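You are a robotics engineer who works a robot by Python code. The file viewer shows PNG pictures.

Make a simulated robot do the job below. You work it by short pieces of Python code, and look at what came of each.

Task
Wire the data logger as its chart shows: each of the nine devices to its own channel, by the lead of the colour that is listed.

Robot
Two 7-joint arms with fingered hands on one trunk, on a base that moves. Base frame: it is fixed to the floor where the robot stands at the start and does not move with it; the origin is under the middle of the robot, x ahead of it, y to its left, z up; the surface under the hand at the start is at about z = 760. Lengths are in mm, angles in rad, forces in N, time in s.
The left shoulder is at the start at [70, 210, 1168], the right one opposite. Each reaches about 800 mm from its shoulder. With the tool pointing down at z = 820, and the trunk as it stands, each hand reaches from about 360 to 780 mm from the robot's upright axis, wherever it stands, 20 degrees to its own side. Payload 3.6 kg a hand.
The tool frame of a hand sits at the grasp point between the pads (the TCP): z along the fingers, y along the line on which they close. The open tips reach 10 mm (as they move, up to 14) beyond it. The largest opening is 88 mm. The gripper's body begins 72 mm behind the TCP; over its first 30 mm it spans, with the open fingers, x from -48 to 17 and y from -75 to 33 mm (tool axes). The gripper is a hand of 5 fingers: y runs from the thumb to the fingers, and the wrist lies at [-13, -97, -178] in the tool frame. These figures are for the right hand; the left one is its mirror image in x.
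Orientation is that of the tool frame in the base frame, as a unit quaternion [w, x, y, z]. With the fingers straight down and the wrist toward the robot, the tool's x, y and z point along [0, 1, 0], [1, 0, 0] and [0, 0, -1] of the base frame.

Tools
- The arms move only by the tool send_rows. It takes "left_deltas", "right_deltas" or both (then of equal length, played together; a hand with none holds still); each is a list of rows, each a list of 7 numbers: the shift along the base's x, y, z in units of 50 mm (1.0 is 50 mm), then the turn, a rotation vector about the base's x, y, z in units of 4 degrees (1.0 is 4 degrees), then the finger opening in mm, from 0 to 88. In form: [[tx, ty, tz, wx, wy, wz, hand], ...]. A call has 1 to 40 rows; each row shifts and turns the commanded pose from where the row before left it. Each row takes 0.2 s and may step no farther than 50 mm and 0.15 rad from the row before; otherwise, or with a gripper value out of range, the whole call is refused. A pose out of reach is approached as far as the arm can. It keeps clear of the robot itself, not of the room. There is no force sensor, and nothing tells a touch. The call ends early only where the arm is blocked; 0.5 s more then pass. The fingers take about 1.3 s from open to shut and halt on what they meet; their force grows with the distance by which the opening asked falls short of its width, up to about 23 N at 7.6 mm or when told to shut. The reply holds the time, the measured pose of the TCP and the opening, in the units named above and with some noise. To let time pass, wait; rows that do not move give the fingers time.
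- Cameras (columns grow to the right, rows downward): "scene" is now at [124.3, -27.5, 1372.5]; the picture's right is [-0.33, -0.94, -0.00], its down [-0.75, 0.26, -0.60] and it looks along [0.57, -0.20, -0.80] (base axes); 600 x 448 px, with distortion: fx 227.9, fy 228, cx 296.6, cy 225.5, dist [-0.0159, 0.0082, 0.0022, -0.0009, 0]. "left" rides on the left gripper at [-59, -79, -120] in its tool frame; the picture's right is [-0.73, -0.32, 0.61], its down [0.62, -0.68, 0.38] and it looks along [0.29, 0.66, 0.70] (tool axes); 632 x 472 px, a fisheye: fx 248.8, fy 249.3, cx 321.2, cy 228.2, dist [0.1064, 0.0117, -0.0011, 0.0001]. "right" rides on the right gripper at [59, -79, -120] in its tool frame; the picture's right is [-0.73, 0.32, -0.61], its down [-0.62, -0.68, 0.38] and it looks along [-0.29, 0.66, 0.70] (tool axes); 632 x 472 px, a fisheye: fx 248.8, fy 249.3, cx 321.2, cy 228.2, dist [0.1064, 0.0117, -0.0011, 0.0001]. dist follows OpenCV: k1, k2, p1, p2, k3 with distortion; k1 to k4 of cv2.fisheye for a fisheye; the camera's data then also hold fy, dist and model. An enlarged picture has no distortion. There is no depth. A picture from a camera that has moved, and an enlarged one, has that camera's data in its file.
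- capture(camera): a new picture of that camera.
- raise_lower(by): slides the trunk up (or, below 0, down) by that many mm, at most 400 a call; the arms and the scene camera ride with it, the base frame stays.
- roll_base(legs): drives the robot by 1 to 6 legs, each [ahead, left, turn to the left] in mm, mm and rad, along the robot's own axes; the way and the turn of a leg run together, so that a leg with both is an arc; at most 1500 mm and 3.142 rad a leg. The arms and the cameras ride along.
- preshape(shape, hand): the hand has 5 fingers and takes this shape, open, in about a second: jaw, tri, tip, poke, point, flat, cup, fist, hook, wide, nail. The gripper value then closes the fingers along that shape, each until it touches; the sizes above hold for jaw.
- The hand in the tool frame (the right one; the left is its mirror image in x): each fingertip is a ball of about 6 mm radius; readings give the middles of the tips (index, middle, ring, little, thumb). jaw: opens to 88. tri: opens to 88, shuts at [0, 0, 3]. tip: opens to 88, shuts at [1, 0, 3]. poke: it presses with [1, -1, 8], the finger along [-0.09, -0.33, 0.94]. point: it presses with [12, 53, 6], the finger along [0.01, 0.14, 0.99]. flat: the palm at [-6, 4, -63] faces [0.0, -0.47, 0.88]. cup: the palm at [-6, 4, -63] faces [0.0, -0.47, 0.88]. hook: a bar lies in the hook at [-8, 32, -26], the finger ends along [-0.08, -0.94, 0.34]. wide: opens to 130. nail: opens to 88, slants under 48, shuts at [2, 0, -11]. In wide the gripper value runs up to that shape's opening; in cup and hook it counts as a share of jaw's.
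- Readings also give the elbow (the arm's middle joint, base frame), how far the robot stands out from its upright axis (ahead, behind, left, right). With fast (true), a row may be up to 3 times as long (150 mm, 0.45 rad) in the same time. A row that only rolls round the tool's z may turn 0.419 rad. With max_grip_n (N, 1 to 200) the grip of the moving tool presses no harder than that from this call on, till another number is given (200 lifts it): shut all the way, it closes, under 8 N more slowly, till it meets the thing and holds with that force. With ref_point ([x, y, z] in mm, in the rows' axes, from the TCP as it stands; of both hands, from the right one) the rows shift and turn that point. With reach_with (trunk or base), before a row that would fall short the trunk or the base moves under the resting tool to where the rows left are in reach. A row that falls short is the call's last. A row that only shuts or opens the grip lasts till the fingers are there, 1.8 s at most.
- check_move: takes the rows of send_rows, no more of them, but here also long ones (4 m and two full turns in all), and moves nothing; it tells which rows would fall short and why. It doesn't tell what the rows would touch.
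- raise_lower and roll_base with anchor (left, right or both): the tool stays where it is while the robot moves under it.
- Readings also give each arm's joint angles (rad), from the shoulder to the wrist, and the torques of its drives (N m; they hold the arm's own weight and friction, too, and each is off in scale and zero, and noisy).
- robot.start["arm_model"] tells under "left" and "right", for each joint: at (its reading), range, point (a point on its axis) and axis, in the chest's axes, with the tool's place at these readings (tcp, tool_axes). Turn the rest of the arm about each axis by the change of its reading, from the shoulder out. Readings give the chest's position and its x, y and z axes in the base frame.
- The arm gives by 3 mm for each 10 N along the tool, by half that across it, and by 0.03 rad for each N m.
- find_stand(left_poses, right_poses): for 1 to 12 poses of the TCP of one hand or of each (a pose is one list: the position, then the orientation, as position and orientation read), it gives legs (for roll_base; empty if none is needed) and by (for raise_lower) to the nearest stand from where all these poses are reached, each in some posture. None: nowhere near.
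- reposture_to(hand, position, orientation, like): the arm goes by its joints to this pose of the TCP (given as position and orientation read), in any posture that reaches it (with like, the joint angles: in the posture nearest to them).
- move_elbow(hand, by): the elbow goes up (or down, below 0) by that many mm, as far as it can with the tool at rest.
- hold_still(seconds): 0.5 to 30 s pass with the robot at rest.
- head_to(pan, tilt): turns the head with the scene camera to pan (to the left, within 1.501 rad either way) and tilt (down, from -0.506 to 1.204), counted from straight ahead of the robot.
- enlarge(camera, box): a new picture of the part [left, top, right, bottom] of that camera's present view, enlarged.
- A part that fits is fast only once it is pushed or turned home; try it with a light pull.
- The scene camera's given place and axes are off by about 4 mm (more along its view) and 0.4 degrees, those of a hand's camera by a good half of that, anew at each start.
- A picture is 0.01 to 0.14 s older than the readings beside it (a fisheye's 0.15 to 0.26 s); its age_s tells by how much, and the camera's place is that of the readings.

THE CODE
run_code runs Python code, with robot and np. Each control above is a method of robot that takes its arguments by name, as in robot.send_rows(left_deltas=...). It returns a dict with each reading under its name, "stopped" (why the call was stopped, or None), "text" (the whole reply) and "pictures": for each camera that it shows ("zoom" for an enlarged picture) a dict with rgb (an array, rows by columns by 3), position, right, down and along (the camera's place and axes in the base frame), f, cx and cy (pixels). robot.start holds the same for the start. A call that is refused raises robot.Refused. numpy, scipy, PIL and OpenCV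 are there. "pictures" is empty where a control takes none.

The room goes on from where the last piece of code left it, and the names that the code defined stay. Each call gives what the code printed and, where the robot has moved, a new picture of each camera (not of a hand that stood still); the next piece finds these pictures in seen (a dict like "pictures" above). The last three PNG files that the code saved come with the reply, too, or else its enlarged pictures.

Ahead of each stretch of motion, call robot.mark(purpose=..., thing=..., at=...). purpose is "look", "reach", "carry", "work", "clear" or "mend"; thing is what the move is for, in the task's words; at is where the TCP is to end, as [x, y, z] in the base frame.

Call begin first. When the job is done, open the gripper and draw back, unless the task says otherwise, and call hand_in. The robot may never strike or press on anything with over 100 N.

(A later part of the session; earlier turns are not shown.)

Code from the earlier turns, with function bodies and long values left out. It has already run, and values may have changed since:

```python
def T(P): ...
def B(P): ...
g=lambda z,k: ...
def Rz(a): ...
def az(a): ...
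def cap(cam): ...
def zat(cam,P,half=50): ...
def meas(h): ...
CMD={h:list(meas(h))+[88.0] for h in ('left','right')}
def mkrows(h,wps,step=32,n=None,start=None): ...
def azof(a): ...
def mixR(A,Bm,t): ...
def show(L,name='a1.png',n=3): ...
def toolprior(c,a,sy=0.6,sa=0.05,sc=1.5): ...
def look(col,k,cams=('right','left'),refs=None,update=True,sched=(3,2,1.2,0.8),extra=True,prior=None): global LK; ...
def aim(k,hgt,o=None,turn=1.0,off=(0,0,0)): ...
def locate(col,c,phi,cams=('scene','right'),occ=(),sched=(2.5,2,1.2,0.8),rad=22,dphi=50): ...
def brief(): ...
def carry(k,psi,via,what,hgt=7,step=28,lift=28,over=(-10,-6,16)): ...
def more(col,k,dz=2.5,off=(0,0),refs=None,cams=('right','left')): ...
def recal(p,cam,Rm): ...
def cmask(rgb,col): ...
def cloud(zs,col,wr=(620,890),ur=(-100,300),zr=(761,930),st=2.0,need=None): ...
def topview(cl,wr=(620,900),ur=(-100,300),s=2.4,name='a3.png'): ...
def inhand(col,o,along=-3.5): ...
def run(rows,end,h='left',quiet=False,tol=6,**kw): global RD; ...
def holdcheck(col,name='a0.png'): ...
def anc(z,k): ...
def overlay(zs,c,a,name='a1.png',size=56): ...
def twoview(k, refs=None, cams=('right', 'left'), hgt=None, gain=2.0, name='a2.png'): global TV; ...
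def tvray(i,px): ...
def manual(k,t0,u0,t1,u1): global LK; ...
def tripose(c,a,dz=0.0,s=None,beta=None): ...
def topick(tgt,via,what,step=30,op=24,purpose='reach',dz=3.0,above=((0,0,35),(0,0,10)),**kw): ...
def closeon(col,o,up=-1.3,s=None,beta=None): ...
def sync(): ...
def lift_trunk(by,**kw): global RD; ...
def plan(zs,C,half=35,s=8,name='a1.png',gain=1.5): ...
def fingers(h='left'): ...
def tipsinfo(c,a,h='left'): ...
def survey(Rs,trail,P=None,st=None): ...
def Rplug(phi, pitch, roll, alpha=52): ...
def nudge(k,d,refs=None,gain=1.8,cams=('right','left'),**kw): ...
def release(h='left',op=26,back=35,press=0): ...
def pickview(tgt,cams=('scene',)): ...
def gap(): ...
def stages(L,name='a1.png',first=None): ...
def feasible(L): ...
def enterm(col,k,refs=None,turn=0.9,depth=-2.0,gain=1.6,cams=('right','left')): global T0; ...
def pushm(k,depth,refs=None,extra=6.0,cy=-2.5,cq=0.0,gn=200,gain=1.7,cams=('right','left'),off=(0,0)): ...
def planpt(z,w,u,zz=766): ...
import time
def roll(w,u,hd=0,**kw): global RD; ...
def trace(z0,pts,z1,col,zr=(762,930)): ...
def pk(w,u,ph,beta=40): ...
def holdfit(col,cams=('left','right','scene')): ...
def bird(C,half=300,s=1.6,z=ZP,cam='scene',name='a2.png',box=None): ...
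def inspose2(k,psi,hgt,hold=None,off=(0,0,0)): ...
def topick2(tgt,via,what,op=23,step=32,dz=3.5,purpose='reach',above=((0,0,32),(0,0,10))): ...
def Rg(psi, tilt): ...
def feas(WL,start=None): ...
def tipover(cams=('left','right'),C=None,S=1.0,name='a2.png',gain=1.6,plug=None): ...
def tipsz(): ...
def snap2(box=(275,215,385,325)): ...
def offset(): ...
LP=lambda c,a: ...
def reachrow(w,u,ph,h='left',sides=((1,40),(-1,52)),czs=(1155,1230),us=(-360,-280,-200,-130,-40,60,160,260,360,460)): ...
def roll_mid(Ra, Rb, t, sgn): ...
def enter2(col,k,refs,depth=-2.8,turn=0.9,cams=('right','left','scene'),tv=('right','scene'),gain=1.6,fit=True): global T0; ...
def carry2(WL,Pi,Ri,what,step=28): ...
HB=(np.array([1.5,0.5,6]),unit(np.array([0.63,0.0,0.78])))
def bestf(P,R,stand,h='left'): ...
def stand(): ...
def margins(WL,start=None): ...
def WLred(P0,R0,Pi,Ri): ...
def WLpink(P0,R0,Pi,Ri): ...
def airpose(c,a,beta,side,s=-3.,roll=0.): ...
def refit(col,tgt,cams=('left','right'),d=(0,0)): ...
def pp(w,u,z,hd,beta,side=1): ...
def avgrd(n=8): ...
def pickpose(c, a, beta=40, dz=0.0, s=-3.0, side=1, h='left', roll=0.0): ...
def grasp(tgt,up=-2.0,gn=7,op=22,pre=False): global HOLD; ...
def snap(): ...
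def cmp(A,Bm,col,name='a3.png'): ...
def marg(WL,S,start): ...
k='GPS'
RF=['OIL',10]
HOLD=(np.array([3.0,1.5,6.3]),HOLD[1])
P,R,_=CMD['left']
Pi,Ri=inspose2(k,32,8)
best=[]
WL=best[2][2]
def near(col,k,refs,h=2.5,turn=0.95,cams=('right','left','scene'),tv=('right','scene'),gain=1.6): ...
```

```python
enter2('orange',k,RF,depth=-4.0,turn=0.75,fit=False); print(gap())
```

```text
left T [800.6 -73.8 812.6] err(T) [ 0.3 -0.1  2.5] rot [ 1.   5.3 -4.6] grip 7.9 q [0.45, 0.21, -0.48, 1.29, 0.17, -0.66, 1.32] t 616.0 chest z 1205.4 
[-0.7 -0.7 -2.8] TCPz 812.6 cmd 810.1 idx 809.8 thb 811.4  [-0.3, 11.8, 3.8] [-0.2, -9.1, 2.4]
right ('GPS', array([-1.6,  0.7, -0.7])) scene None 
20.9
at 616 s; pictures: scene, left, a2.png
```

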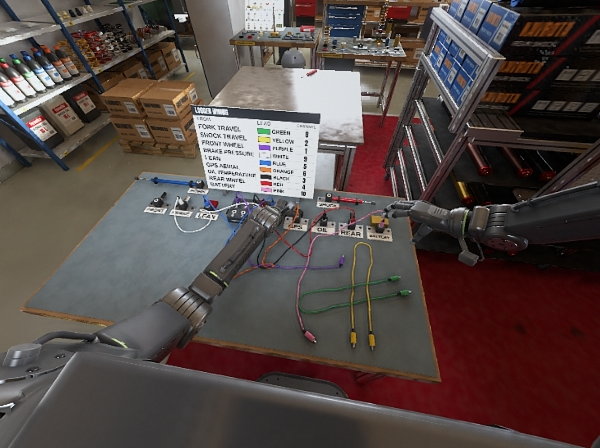

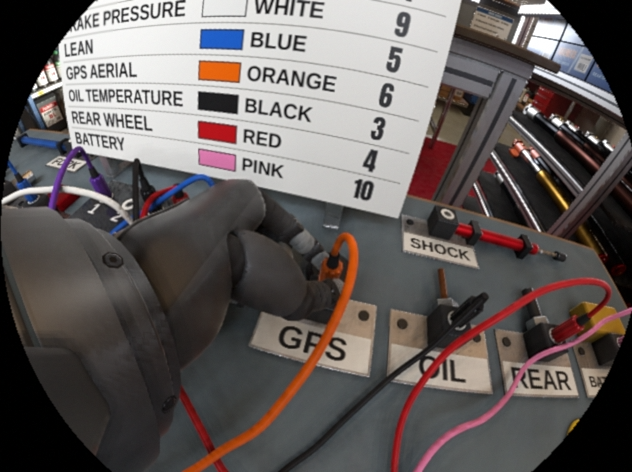

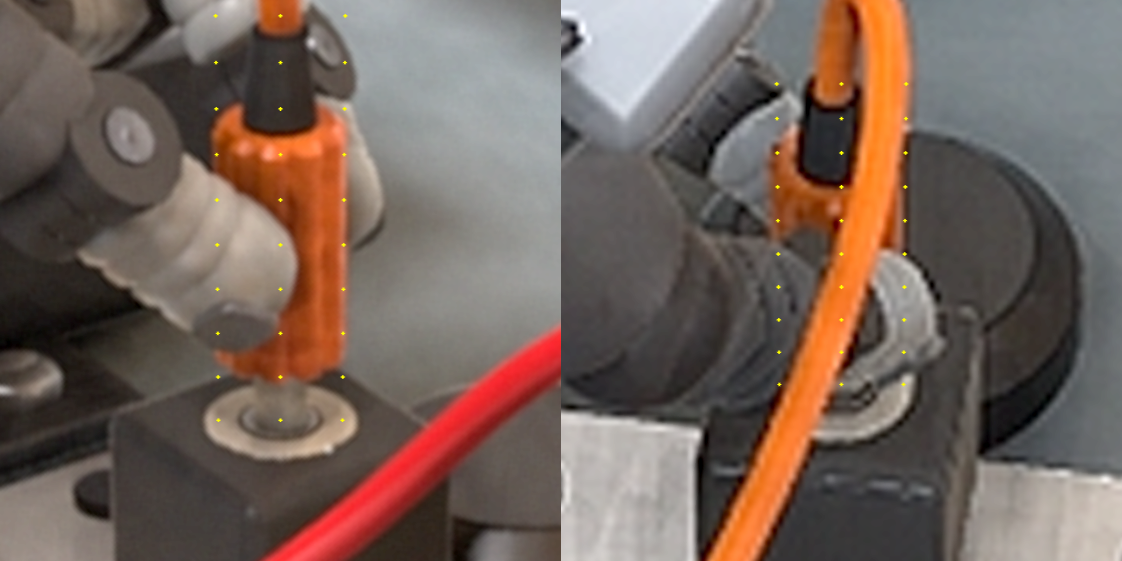

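```python
pushm(k,4.0,refs=RF,extra=5.5,cy=-0.8,gn=15,cams=('right','scene'),off=(0,-0.5))
```

```text
left T [800.8 -73.  805.2] err(T) [1.2 1.7 6.2] rot [-3.2 -0.4 -5.3] grip 6.8 q [0.45, 0.2, -0.48, 1.26, 0.17, -0.63, 1.32] t 617.5 chest z 1206.0 
F [ -0.2  -2.5 -13.2] [-2.0, 11.6, 4.0] [-1.6, -6.0, 1.3]
right None scene None
at 618 s; pictures: scene, left, a2.png
```

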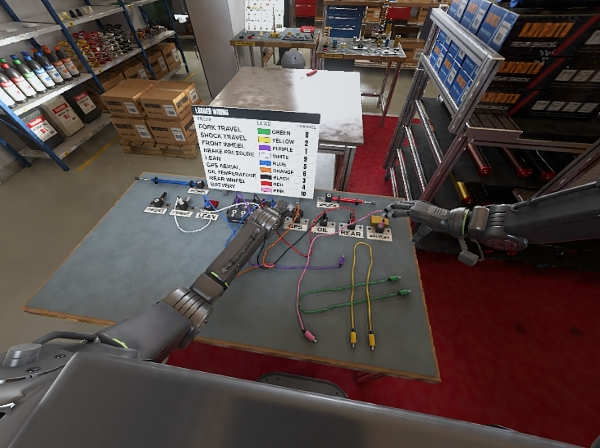

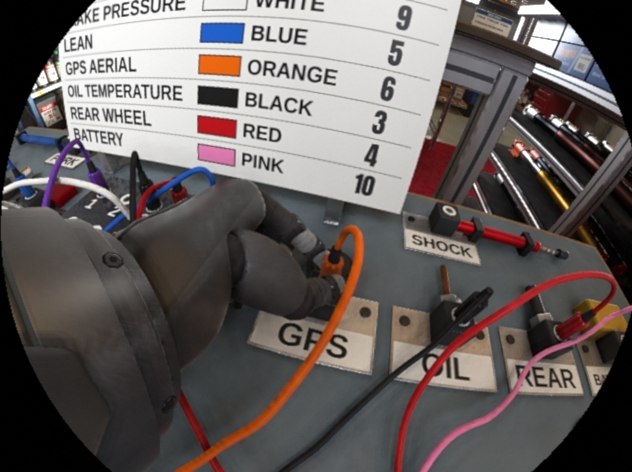

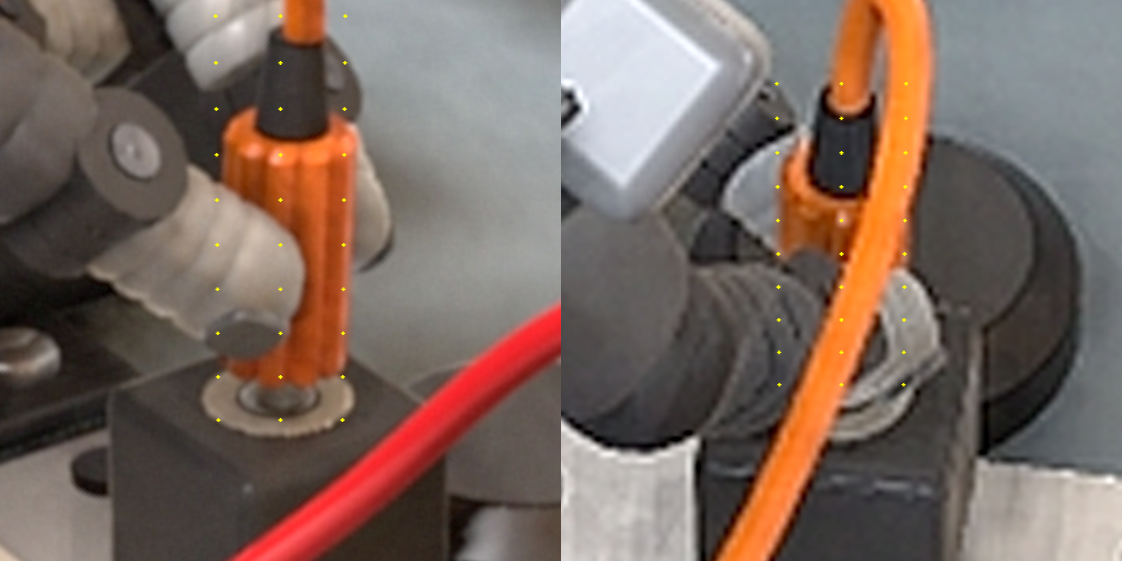

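```python
nudge(k,[-0.9,0.2,-4.8],RF,gain=1.6,cams=('right','scene'),max_grip_n=17)
```

```text
left T [800.1 -73.1 802.2] err(T) [1.4 1.4 8. ] rot [-3.7 -5.6 -6.3] grip 6.9 q [0.45, 0.2, -0.48, 1.25, 0.16, -0.61, 1.32] t 618.2 chest z 1206.0 
F [ -2.5  -2.5 -14.6] [-0.2, 10.7, 3.5] [-1.7, -8.1, 1.6]
right None scene None
at 618 s; pictures: scene, left, a2.png
```

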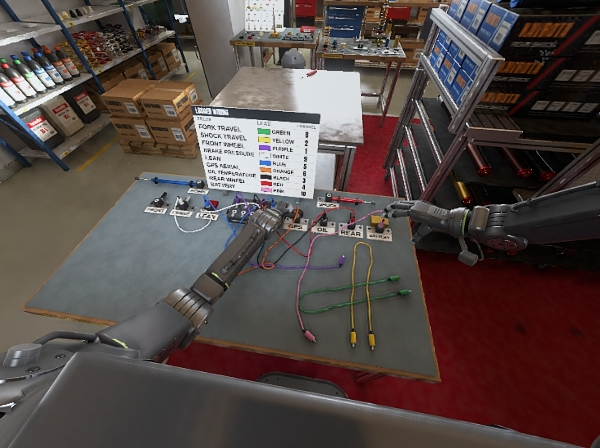

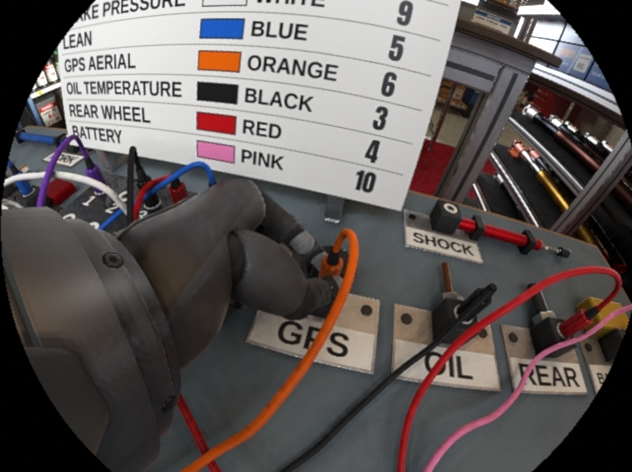

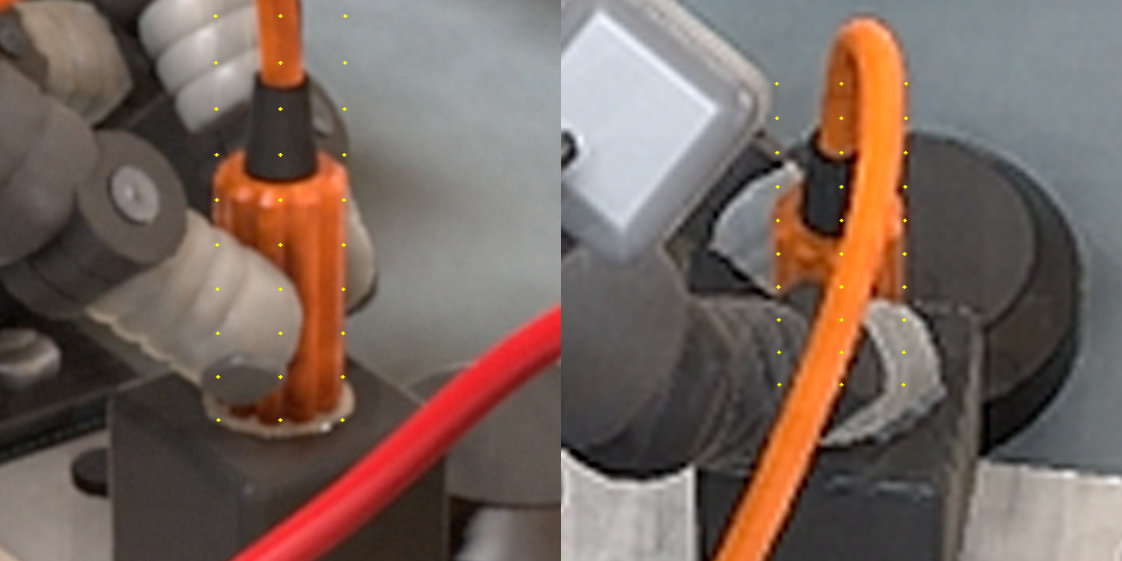

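```python
tgt=locate('purple',B([660,-248,0]),-5-13.9,cams=('scene','right'))
PK=dict(beta=50,side=-1,s=-3.5,roll=0.)
Pp,Rp=pickpose(tgt['c'],tgt['a'],**PK); print(bestf(Pp,Rp,stand())[0])
for S in ((170,60),(170,120),(170,180),(170,240),(145,150)):
    print(S,[(p,round(bestf(*inspose2('FRONT',p,0,hold=HB),(S[0],S[1],0,1206))[0],2)) for p in (-60,-40,-20,0,15,30,45)])
bird((620,-100),half=260,s=2.1,name='a2.png'); plan([zat('scene',tgt['c'])],tgt['c'],half=45,s=7,name='a3.png')
```

```text
purple [ 655.3 -245.6  767.2] phi(table) -13.3 63 1.0
0.7608864628581871
(170, 60) [(-60, -9), (-40, -9), (-20, -9), (0, -9), (15, 0.26), (30, 0.65), (45, 0.86)]
(170, 120) [(-60, -9), (-40, -9), (-20, -9), (0, 0.08), (15, 0.61), (30, 0.86), (45, 0.93)]
(170, 180) [(-60, -9), (-40, -9), (-20, -9), (0, 0.49), (15, 0.8), (30, 0.99), (45, 0.8)]
(170, 240) [(-60, -9), (-40, -9), (-20, -9), (0, 0.68), (15, 0.92), (30, 0.97), (45, 0.66)]
(145, 150) [(-60, -9), (-40, -9), (-20, -9), (0, -9), (15, 0.53), (30, 0.78), (45, 0.91)]
at 618 s; pictures: a1.png, a2.png, a3.png
```

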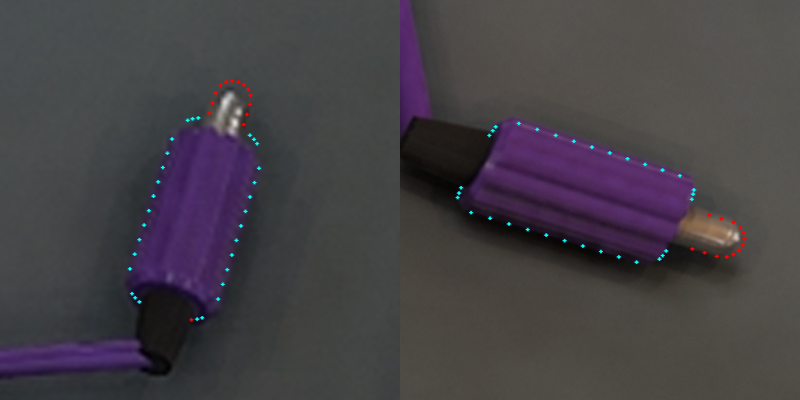

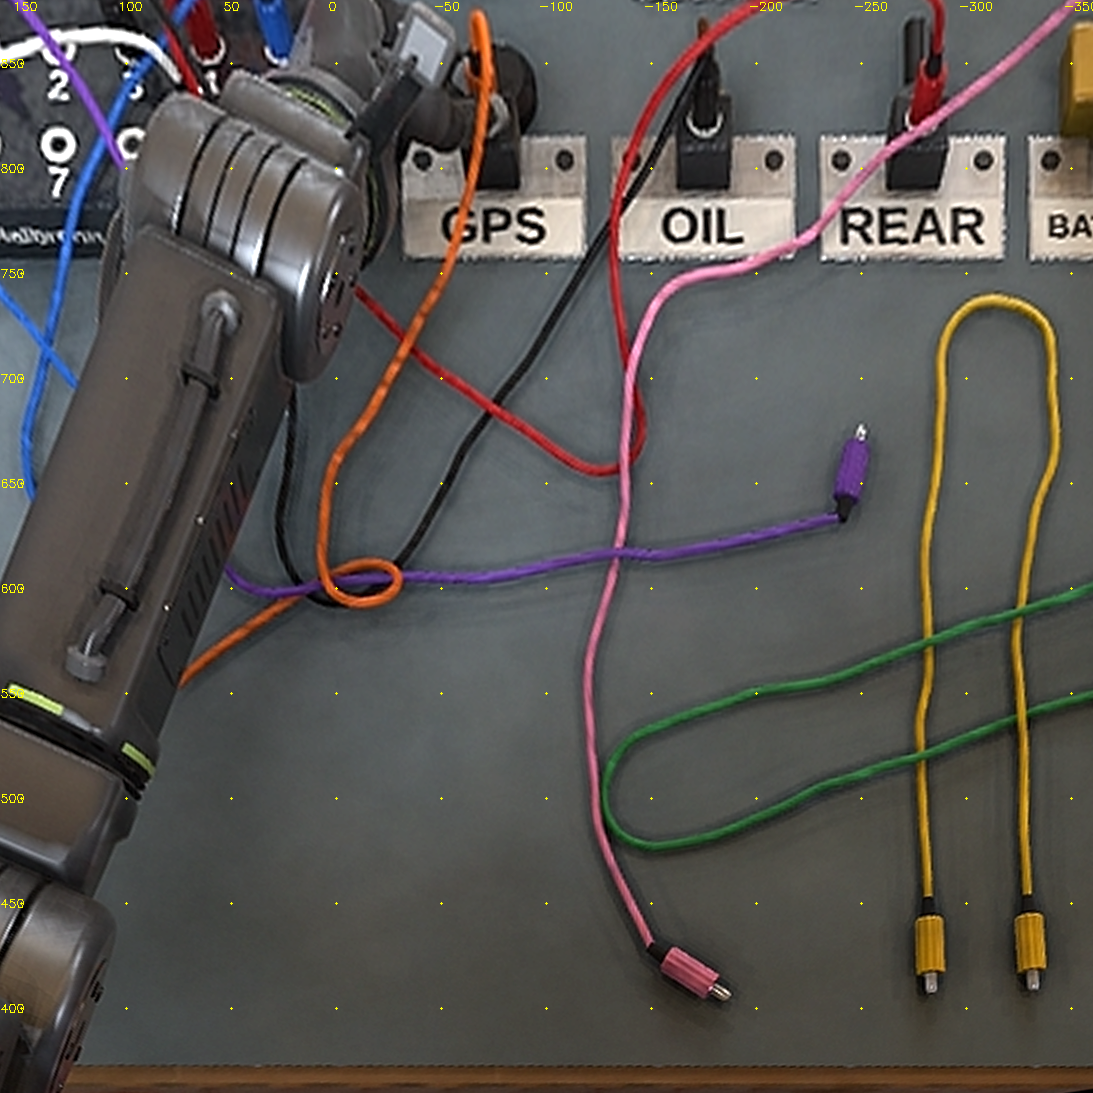

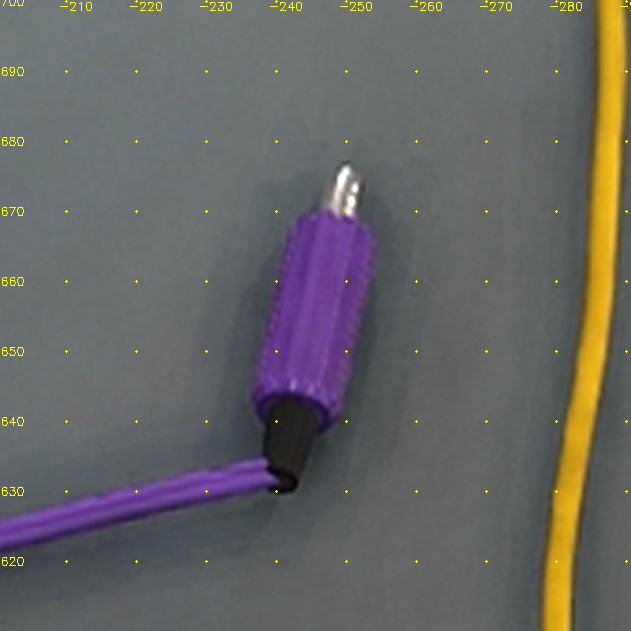

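```python
Pi,Ri=inspose2('FRONT',28,8,hold=HB)
for p in ([540,-200,920],[540,-120,920],[580,-180,925],[580,-100,925],[620,-150,930]):
    print(p,[round(bestf(B(p),mixR(Rp,Ri,f),stand())[0],2) for f in (0.2,0.4,0.6,0.8,1.0)])
for f in (0.2,0.4,0.6,0.8): Rm=mixR(Rp,Ri,f); print(f,round(azof(Rm[:,1])+13.9),T(Rm@HB[1]),T(Rm[:,2]))
```

```text
[540, -200, 920] [0.21, 0.2, 0.2, 0.07, 0.08]
[540, -120, 920] [0.12, 0.1, 0.08, 0.07, 0.03]
[580, -180, 925] [0.29, 0.27, 0.26, 0.16, 0.12]
[580, -100, 925] [0.22, 0.19, 0.17, 0.15, 0.11]
[620, -150, 930] [0.38, 0.35, 0.33, 0.22, 0.15]
0.2 -81 [ 1.   0.1 -0.2] [ 0.6 -0.1 -0.8]
0.4 -53 [ 0.8  0.3 -0.5] [ 0.5 -0.2 -0.8]
0.6 -22 [ 0.6  0.3 -0.7] [ 0.4 -0.3 -0.9]
0.8 6 [ 0.3  0.2 -0.9] [ 0.3 -0.4 -0.9]
at 618 s; pictures: none, as the robot has not moved
```

```python
P,R=meas('left'); Pb=P-40*R[:,2]
via=[(Pb,R,22.),(B([735,-55,895]),mixR(R,Rp,0.15),22.),(B([670,-170,890]),mixR(R,Rp,0.65),22.),(Pp+B([-12,8,60]),mixR(R,Rp,0.97),22.)]
assert feas(via+[(Pp,Rp,22.)])[0]
Pb,R=release(op=21,back=40)
topick2(tgt,via,'purple plug',op=22,step=32,above=((-3,1,24),(0,0,10)))
time.sleep(0.4); pickview(tgt,cams=('right','scene'))
```

```text
left T [ 650.1 -242.6  770.9] err(T) [ 0.2  1.1 -0.1] rot [3.8 1.5 4.3] grip 23.2 q [0.87, 0.37, -1.66, 1.49, 0.07, -0.3, -0.14] t 627.2 chest z 1205.7 
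index along -3.1 across -14.7 up 1.3; thumb along -4.3 across 19.1 up 3.1
at 627 s; pictures: scene, left, a1.png
```

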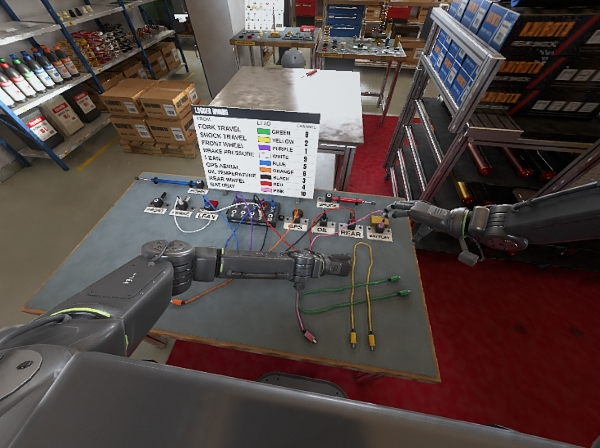

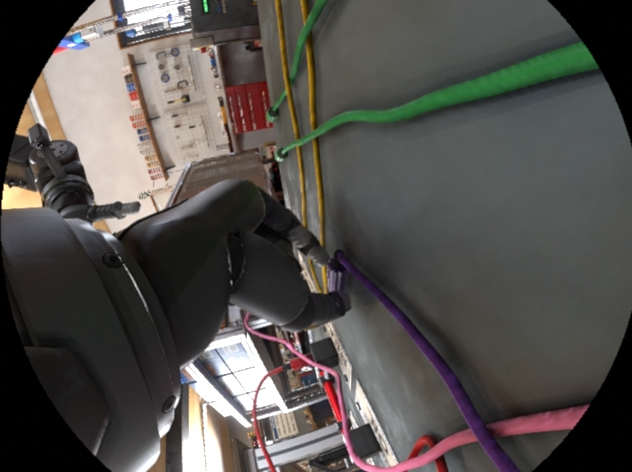

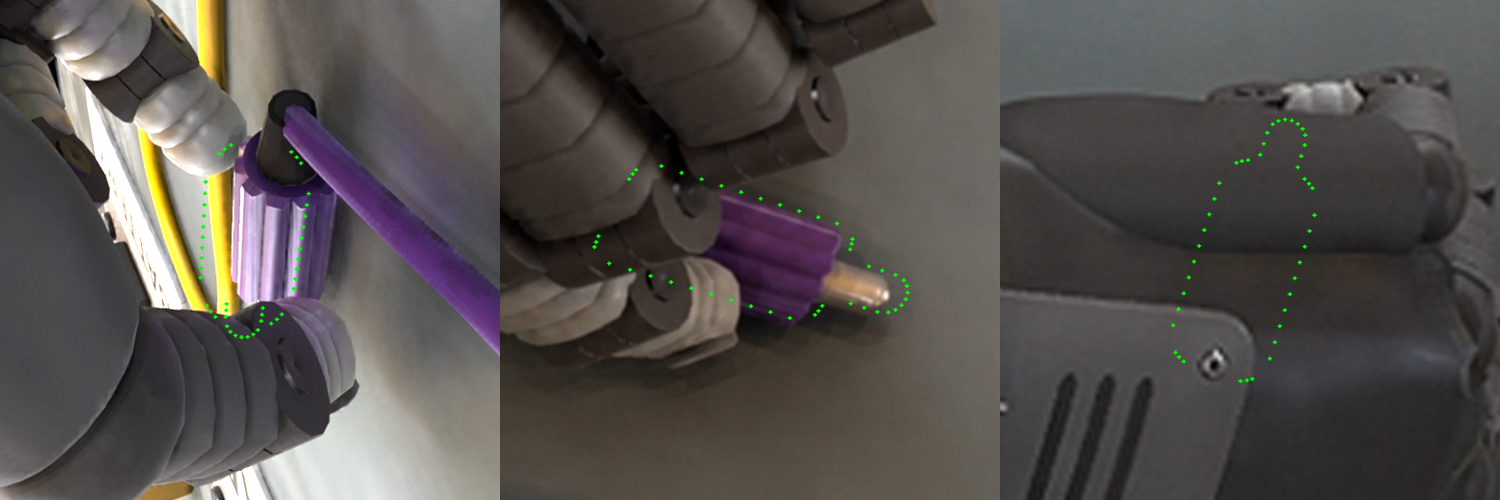

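```python
tgt=dict(c=tgt['c']-1.8*az(azof(tgt['a'])),a=tgt['a'])
grasp(tgt,up=-2.0,gn=7); time.sleep(0.3); tipover(cams=('left','right'))
```

```text
down TCPz 767.6 cmd 765.5 idx 765.3 thb 767.6  [-0.2, 16.4, 3.4] [1.5, -18.1, 1.7] [-2.9  2.1 -3.6]
down TCPz 767.7 cmd 763.7 idx 765.4 thb 767.1  [-0.2, 16.4, 3.4] [1.8, -17.9, 3.1] [-3.2  0.6 -7. ]
firm TCPz 767.8 cmd 763.7 idx 765.8 thb 766.3  [0.5, 13.0, 3.9] [0.3, -8.2, 2.6] [  0.6   2.8 -11.1] 21.2
at 630 s; pictures: scene, left, a2.png
```

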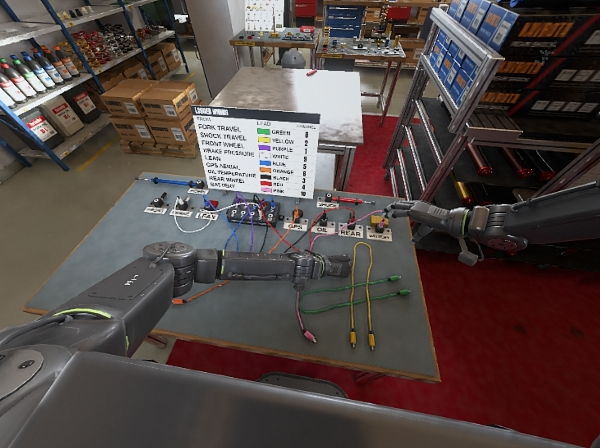

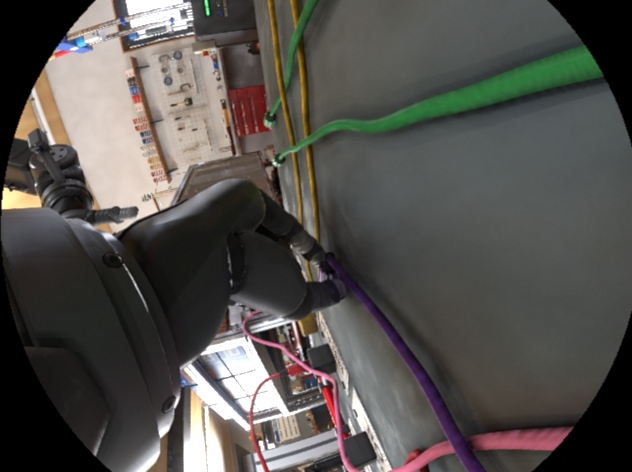

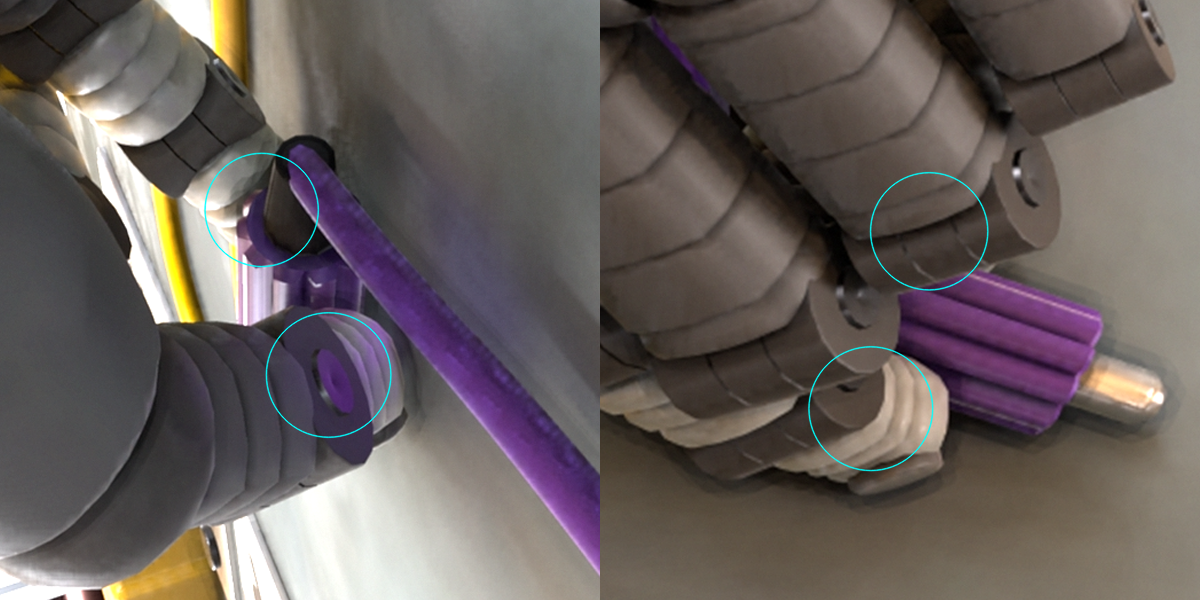

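```python
k='FRONT'; RF=['BRAKE','FORK','LEAN']
HOLD=(np.array([2.5,1.5,6.0]),HOLD[1]); S0=snap()
P,R,_=CMD['left']; Pi,Ri=inspose2(k,28,8)
WL=[(P+B([-3,3,24]),R),(B([620,-215,850]),mixR(R,Ri,0.2)),(B([585,-150,930]),mixR(R,Ri,0.55))]
assert feas(WL)[0]
robot.mark(purpose='carry',thing='purple plug to FRONT',at=[float(x) for x in Pi])
rows,e=mkrows('left',WL,26); run(rows,e); print(tipsz(),gap()); time.sleep(0.3)
S1=snap(); cmp(S0,S1,'purple'); cap('right'); cap('scene'); show([g(zat('right',B([610,-20,800]),70),1.5),g(zat('scene',B([610,-20,790]),60),1.5)],'a2.png')
```

```text
left T [ 585.2 -149.5  931. ] err(T) [0.2 0.5 1. ] rot [ 1.1  7.1 -1.2] grip 7.6 q [0.32, 0.62, -0.92, 2.31, -0.04, -0.97, 0.76] t 634.7 chest z 1206.0 
TCPz 931.0 cmd 930.0 idx 932.8 thb 924.3  [-0.2, 10.9, 4.0] [-0.3, -10.3, 1.9] 21.200000000000003
at 635 s; pictures: scene, left, a3.png, a2.png
```

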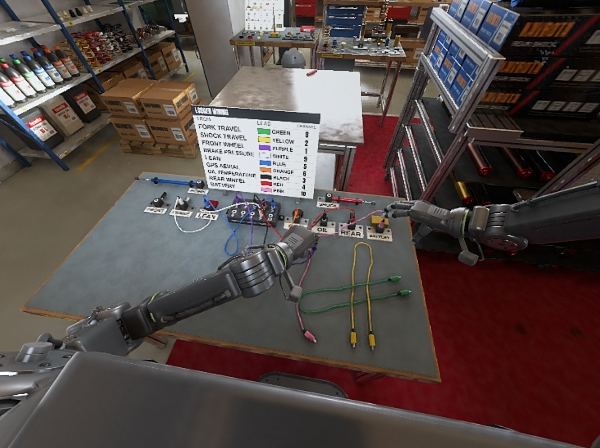

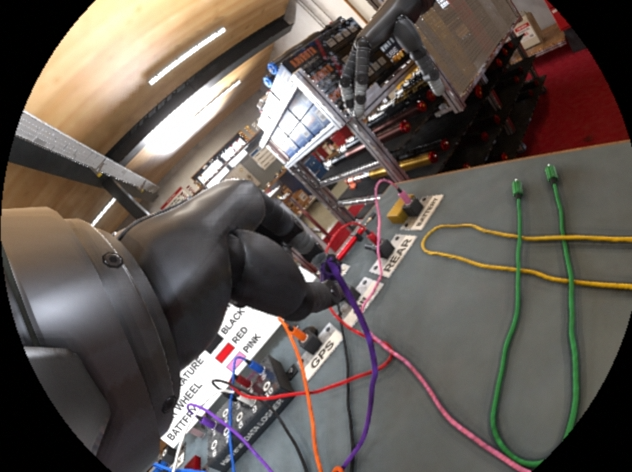

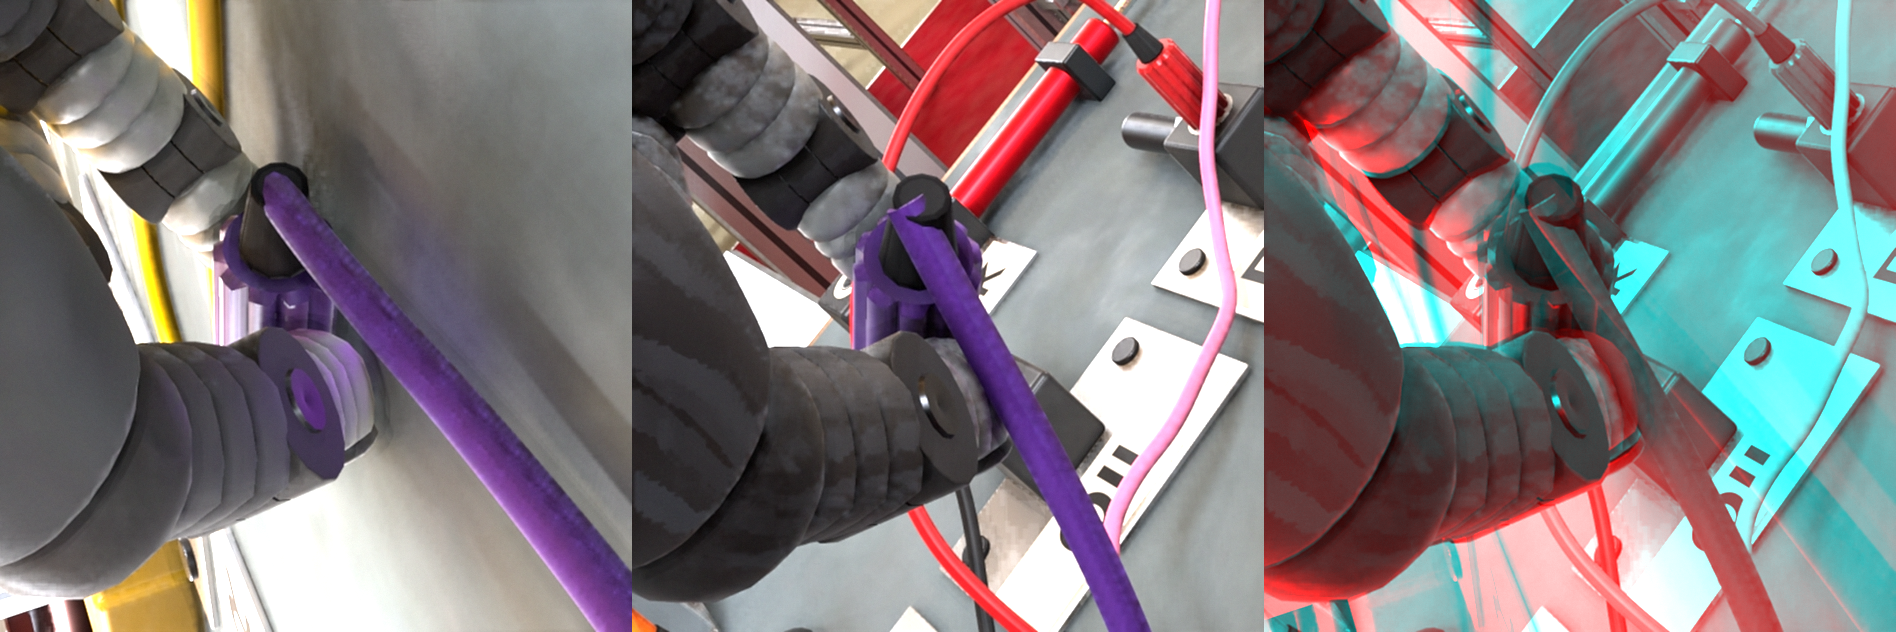

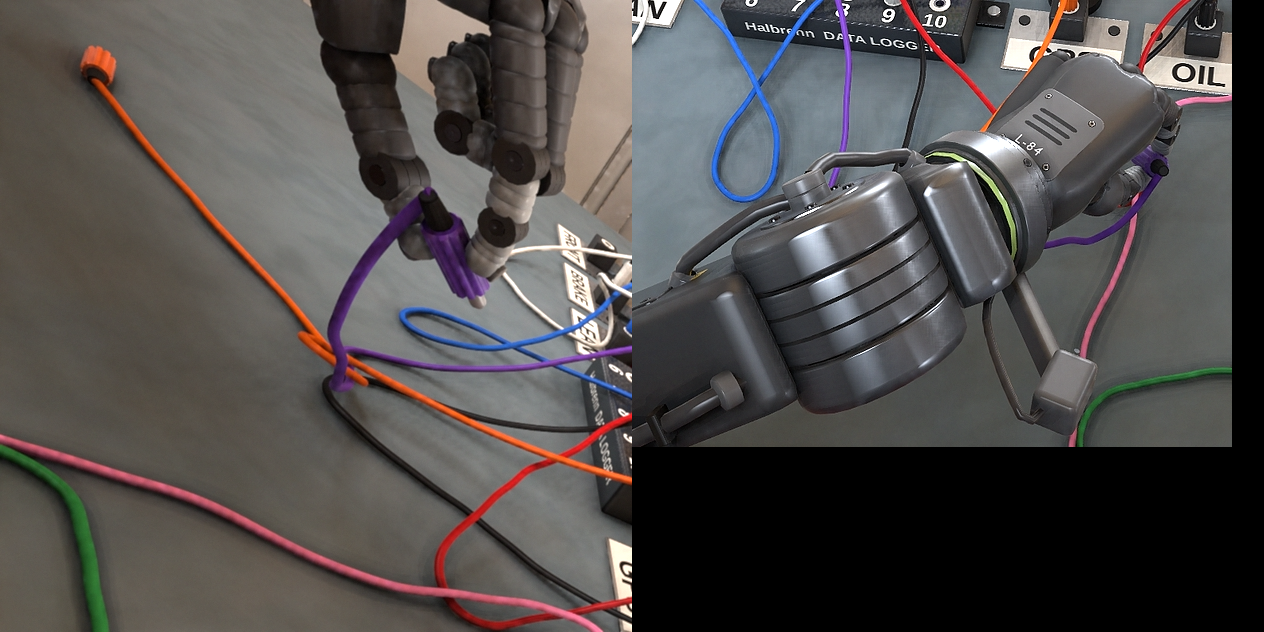

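```python
C=B([600,0,770]); cap('left')
zs=[zat('right',C,24),zat('left',B([625,0,770]),70)]; show([g(z,1.6) for z in zs if z is not None],'a1.png')
for p in ([500,-150,880],[470,-200,860],[520,-60,860]):
    print(p,[[round(bestf(B(p),mixR(Rp,Ri,f),(w0,-168,0,1206))[0],2) for f in (0.3,0.55,0.8)] for w0 in (144,100,60)])
```

```text
[500, -150, 880] [[0.14, 0.14, 0.13], [0.25, 0.23, 0.22], [0.36, 0.34, 0.33]]
[470, -200, 860] [[0.21, -0.01, -0.11], [0.3, 0.3, 0.17], [0.39, 0.39, 0.29]]
[520, -60, 860] [[0.21, 0.18, 0.14], [0.32, 0.28, 0.25], [0.44, 0.4, 0.36]]
at 635 s; pictures: a1.png
```

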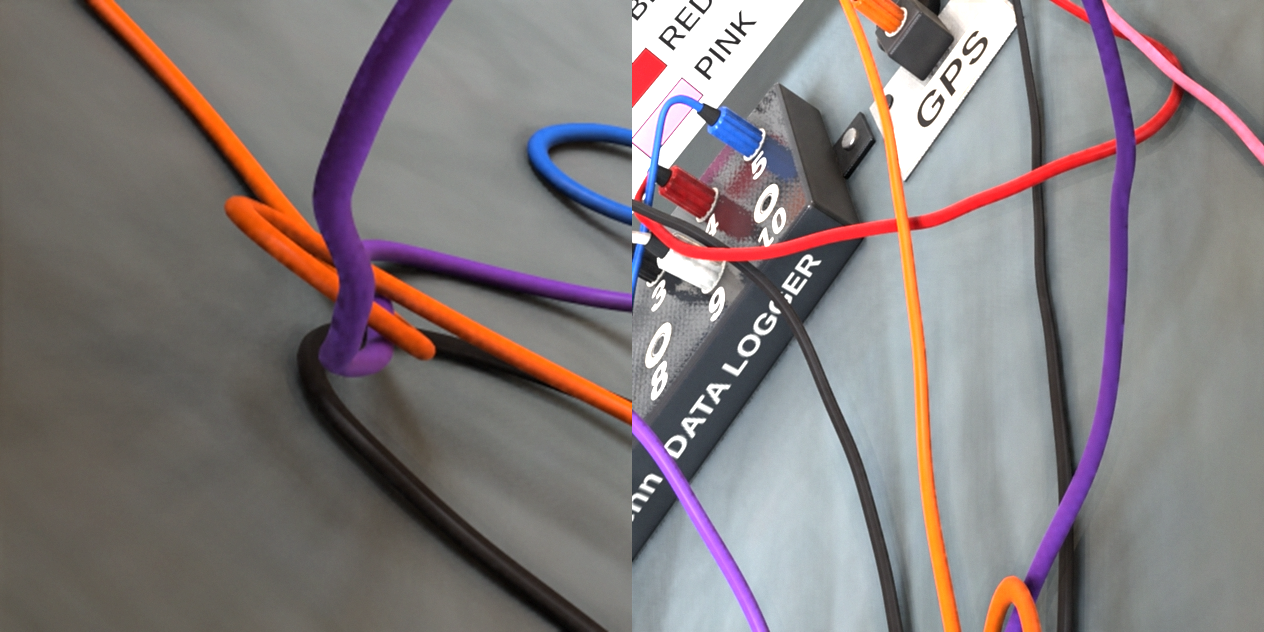

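```python
WL=[(B([508,-140,872]),mixR(Rp,Ri,0.5))]
assert feas(WL)[0]
rows,e=mkrows('left',WL,24); run(rows,e)
RD=robot.roll_base(legs=[[-55.,130.,0.],[10.,110.,0.]]); sync(); CMD['left'][2]=0.; brief(); print(stand(),tipsz(),gap()); time.sleep(0.3)
S2=snap(); cmp(S1,S2,'purple'); cap('right'); cap('scene'); show([g(zat('right',B([580,30,790]),90),1.5),g(zat('scene',B([580,30,790]),70),1.5)],'a2.png')
```

```text
left T [ 509.3 -138.7  873.6] err(T) [1.3 1.3 1.6] rot [ 2.8  2.3 -0.9] grip 7.6 q [0.04, 0.72, -0.98, 2.36, -0.36, -0.8, 0.78] t 636.5 chest z 1206.0 
left T [463.9 101.3 872.4] err(T) [0. 0. 0.] rot [0. 0. 0.] grip 7.6 q [0.04, 0.72, -0.98, 2.36, -0.36, -0.8, 0.78] t 639.0 chest z 1205.9 
(np.float64(102.85867721899545), np.float64(70.98832665134817), np.float64(0.14901291686024365), 1205.9) TCPz 872.4 cmd 872.4 idx 874.3 thb 865.6  [-0.2, 10.9, 4.0] [-0.3, -10.3, 1.9] 21.200000000000003
at 639 s; pictures: scene, right, left, a3.png, a2.png
```

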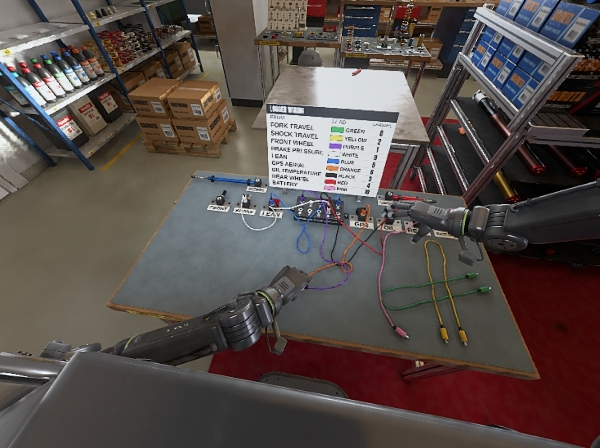

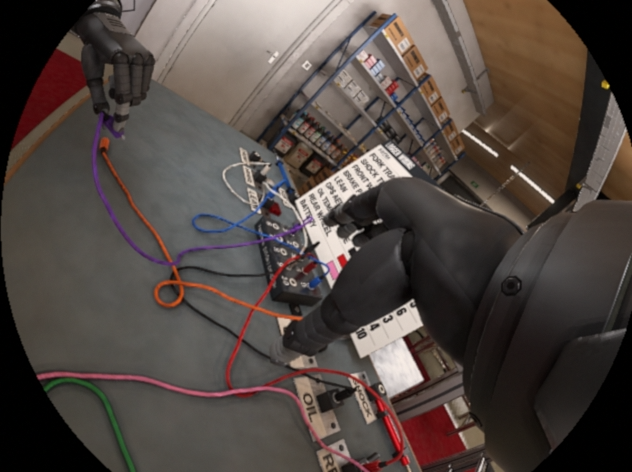

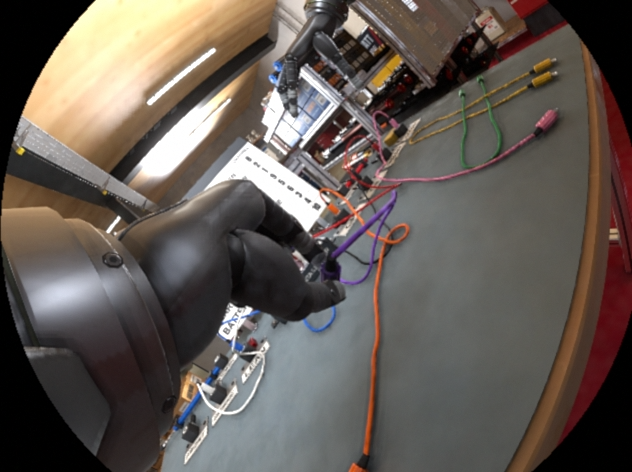

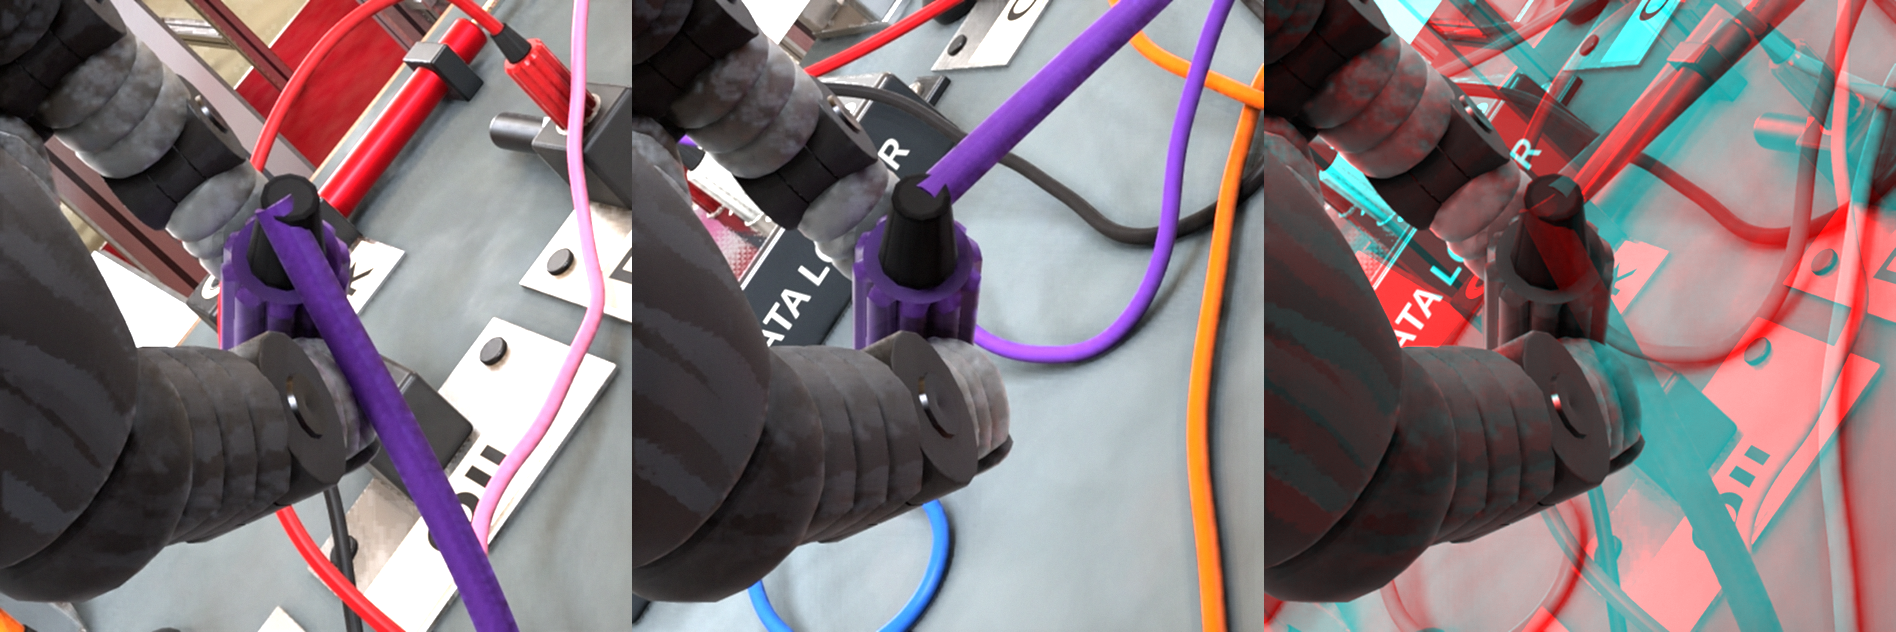

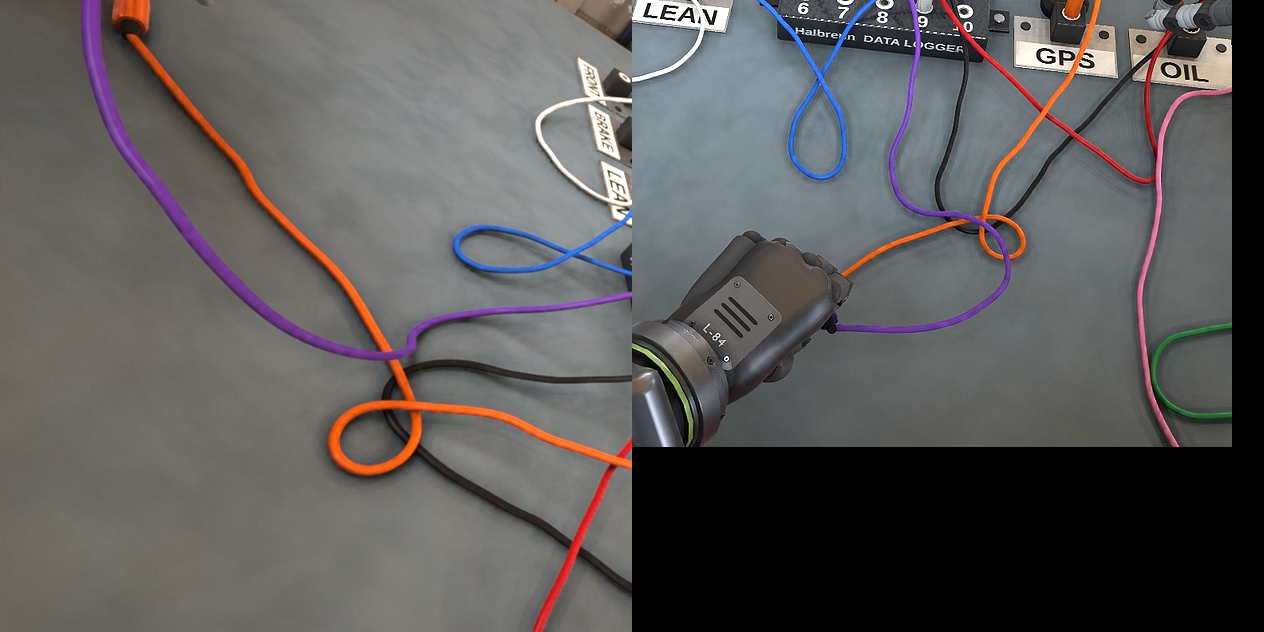

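```python
roll(172,190); CMD['left'][2]=0.
P,R,_=CMD['left']; Pi,Ri=inspose2(k,26,8)
WL=[(B([620,360,895]),mixR(R,Ri,0.55)),(B([740,460,880]),mixR(R,Ri,0.97)),(Pi+B([-8,-2,22]),Ri)]
print(margins(WL+[(Pi,Ri)]))
carry2(WL,Pi,Ri,'purple plug to FRONT',step=28)
look('purple',k,cams=('right','left','scene'),refs=RF,prior=LP); offset(); twoview(k,RF,cams=('right','scene'))
```

```text
stopped None base [172.3 195.2   0. ] hd -0.1 chest z 1205.6
left T [536.  222.3 870.8] err(T) [0. 0. 0.] rot [0. 0. 0.] grip 7.6 q [0.04, 0.72, -0.98, 2.36, -0.37, -0.8, 0.77] t 640.5 chest z 1205.6 
[0.17, 0.14, 0.13, 0.13, 0.16, 0.19, 0.25, 0.32, 0.43, 0.55, 0.69, 0.84, 1.03, 1.02]
left T [800.6 474.5 826.2] err(T) [-2.2 -2.5  1.9] rot [ 4.8 -0.4  1.7] grip 7.5 q [0.51, 0.77, -0.68, 1.35, 0.84, -0.52, 1.03] t 646.8 chest z 1205.5 
TCPz 826.2 cmd 824.3 idx 824.1 thb 823.7  [-1.2, 9.6, 3.7] [0.1, -11.1, 3.2] 20.7
right ring ('FRONT', array([-2. ,  0.7, -0.5]), np.float64(7.89)); left ring ('FORK', array([-0.1,  1.7, -1.2]), np.float64(7.81)); scene ring ('FRONT', array([-0.1,  0.4,  0.1]), np.float64(7.67)); 
hold c [1.4 1.2 7.8] a [59.5 -2.7 80.3] alpha -36.5
tip-sock [-1.5 -5.8  9.2] tilt% [ 0.1 -6.1] n 58 0.93
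offset out 0.9  along -4.7  y 1.9 gap 20.7
right ('FRONT', array([-1.8,  0.6, -0.5])) scene ('FRONT', array([-0.1,  0.3,  0. ]))
at 647 s; pictures: scene, right, left, a1.png, a2.png
```

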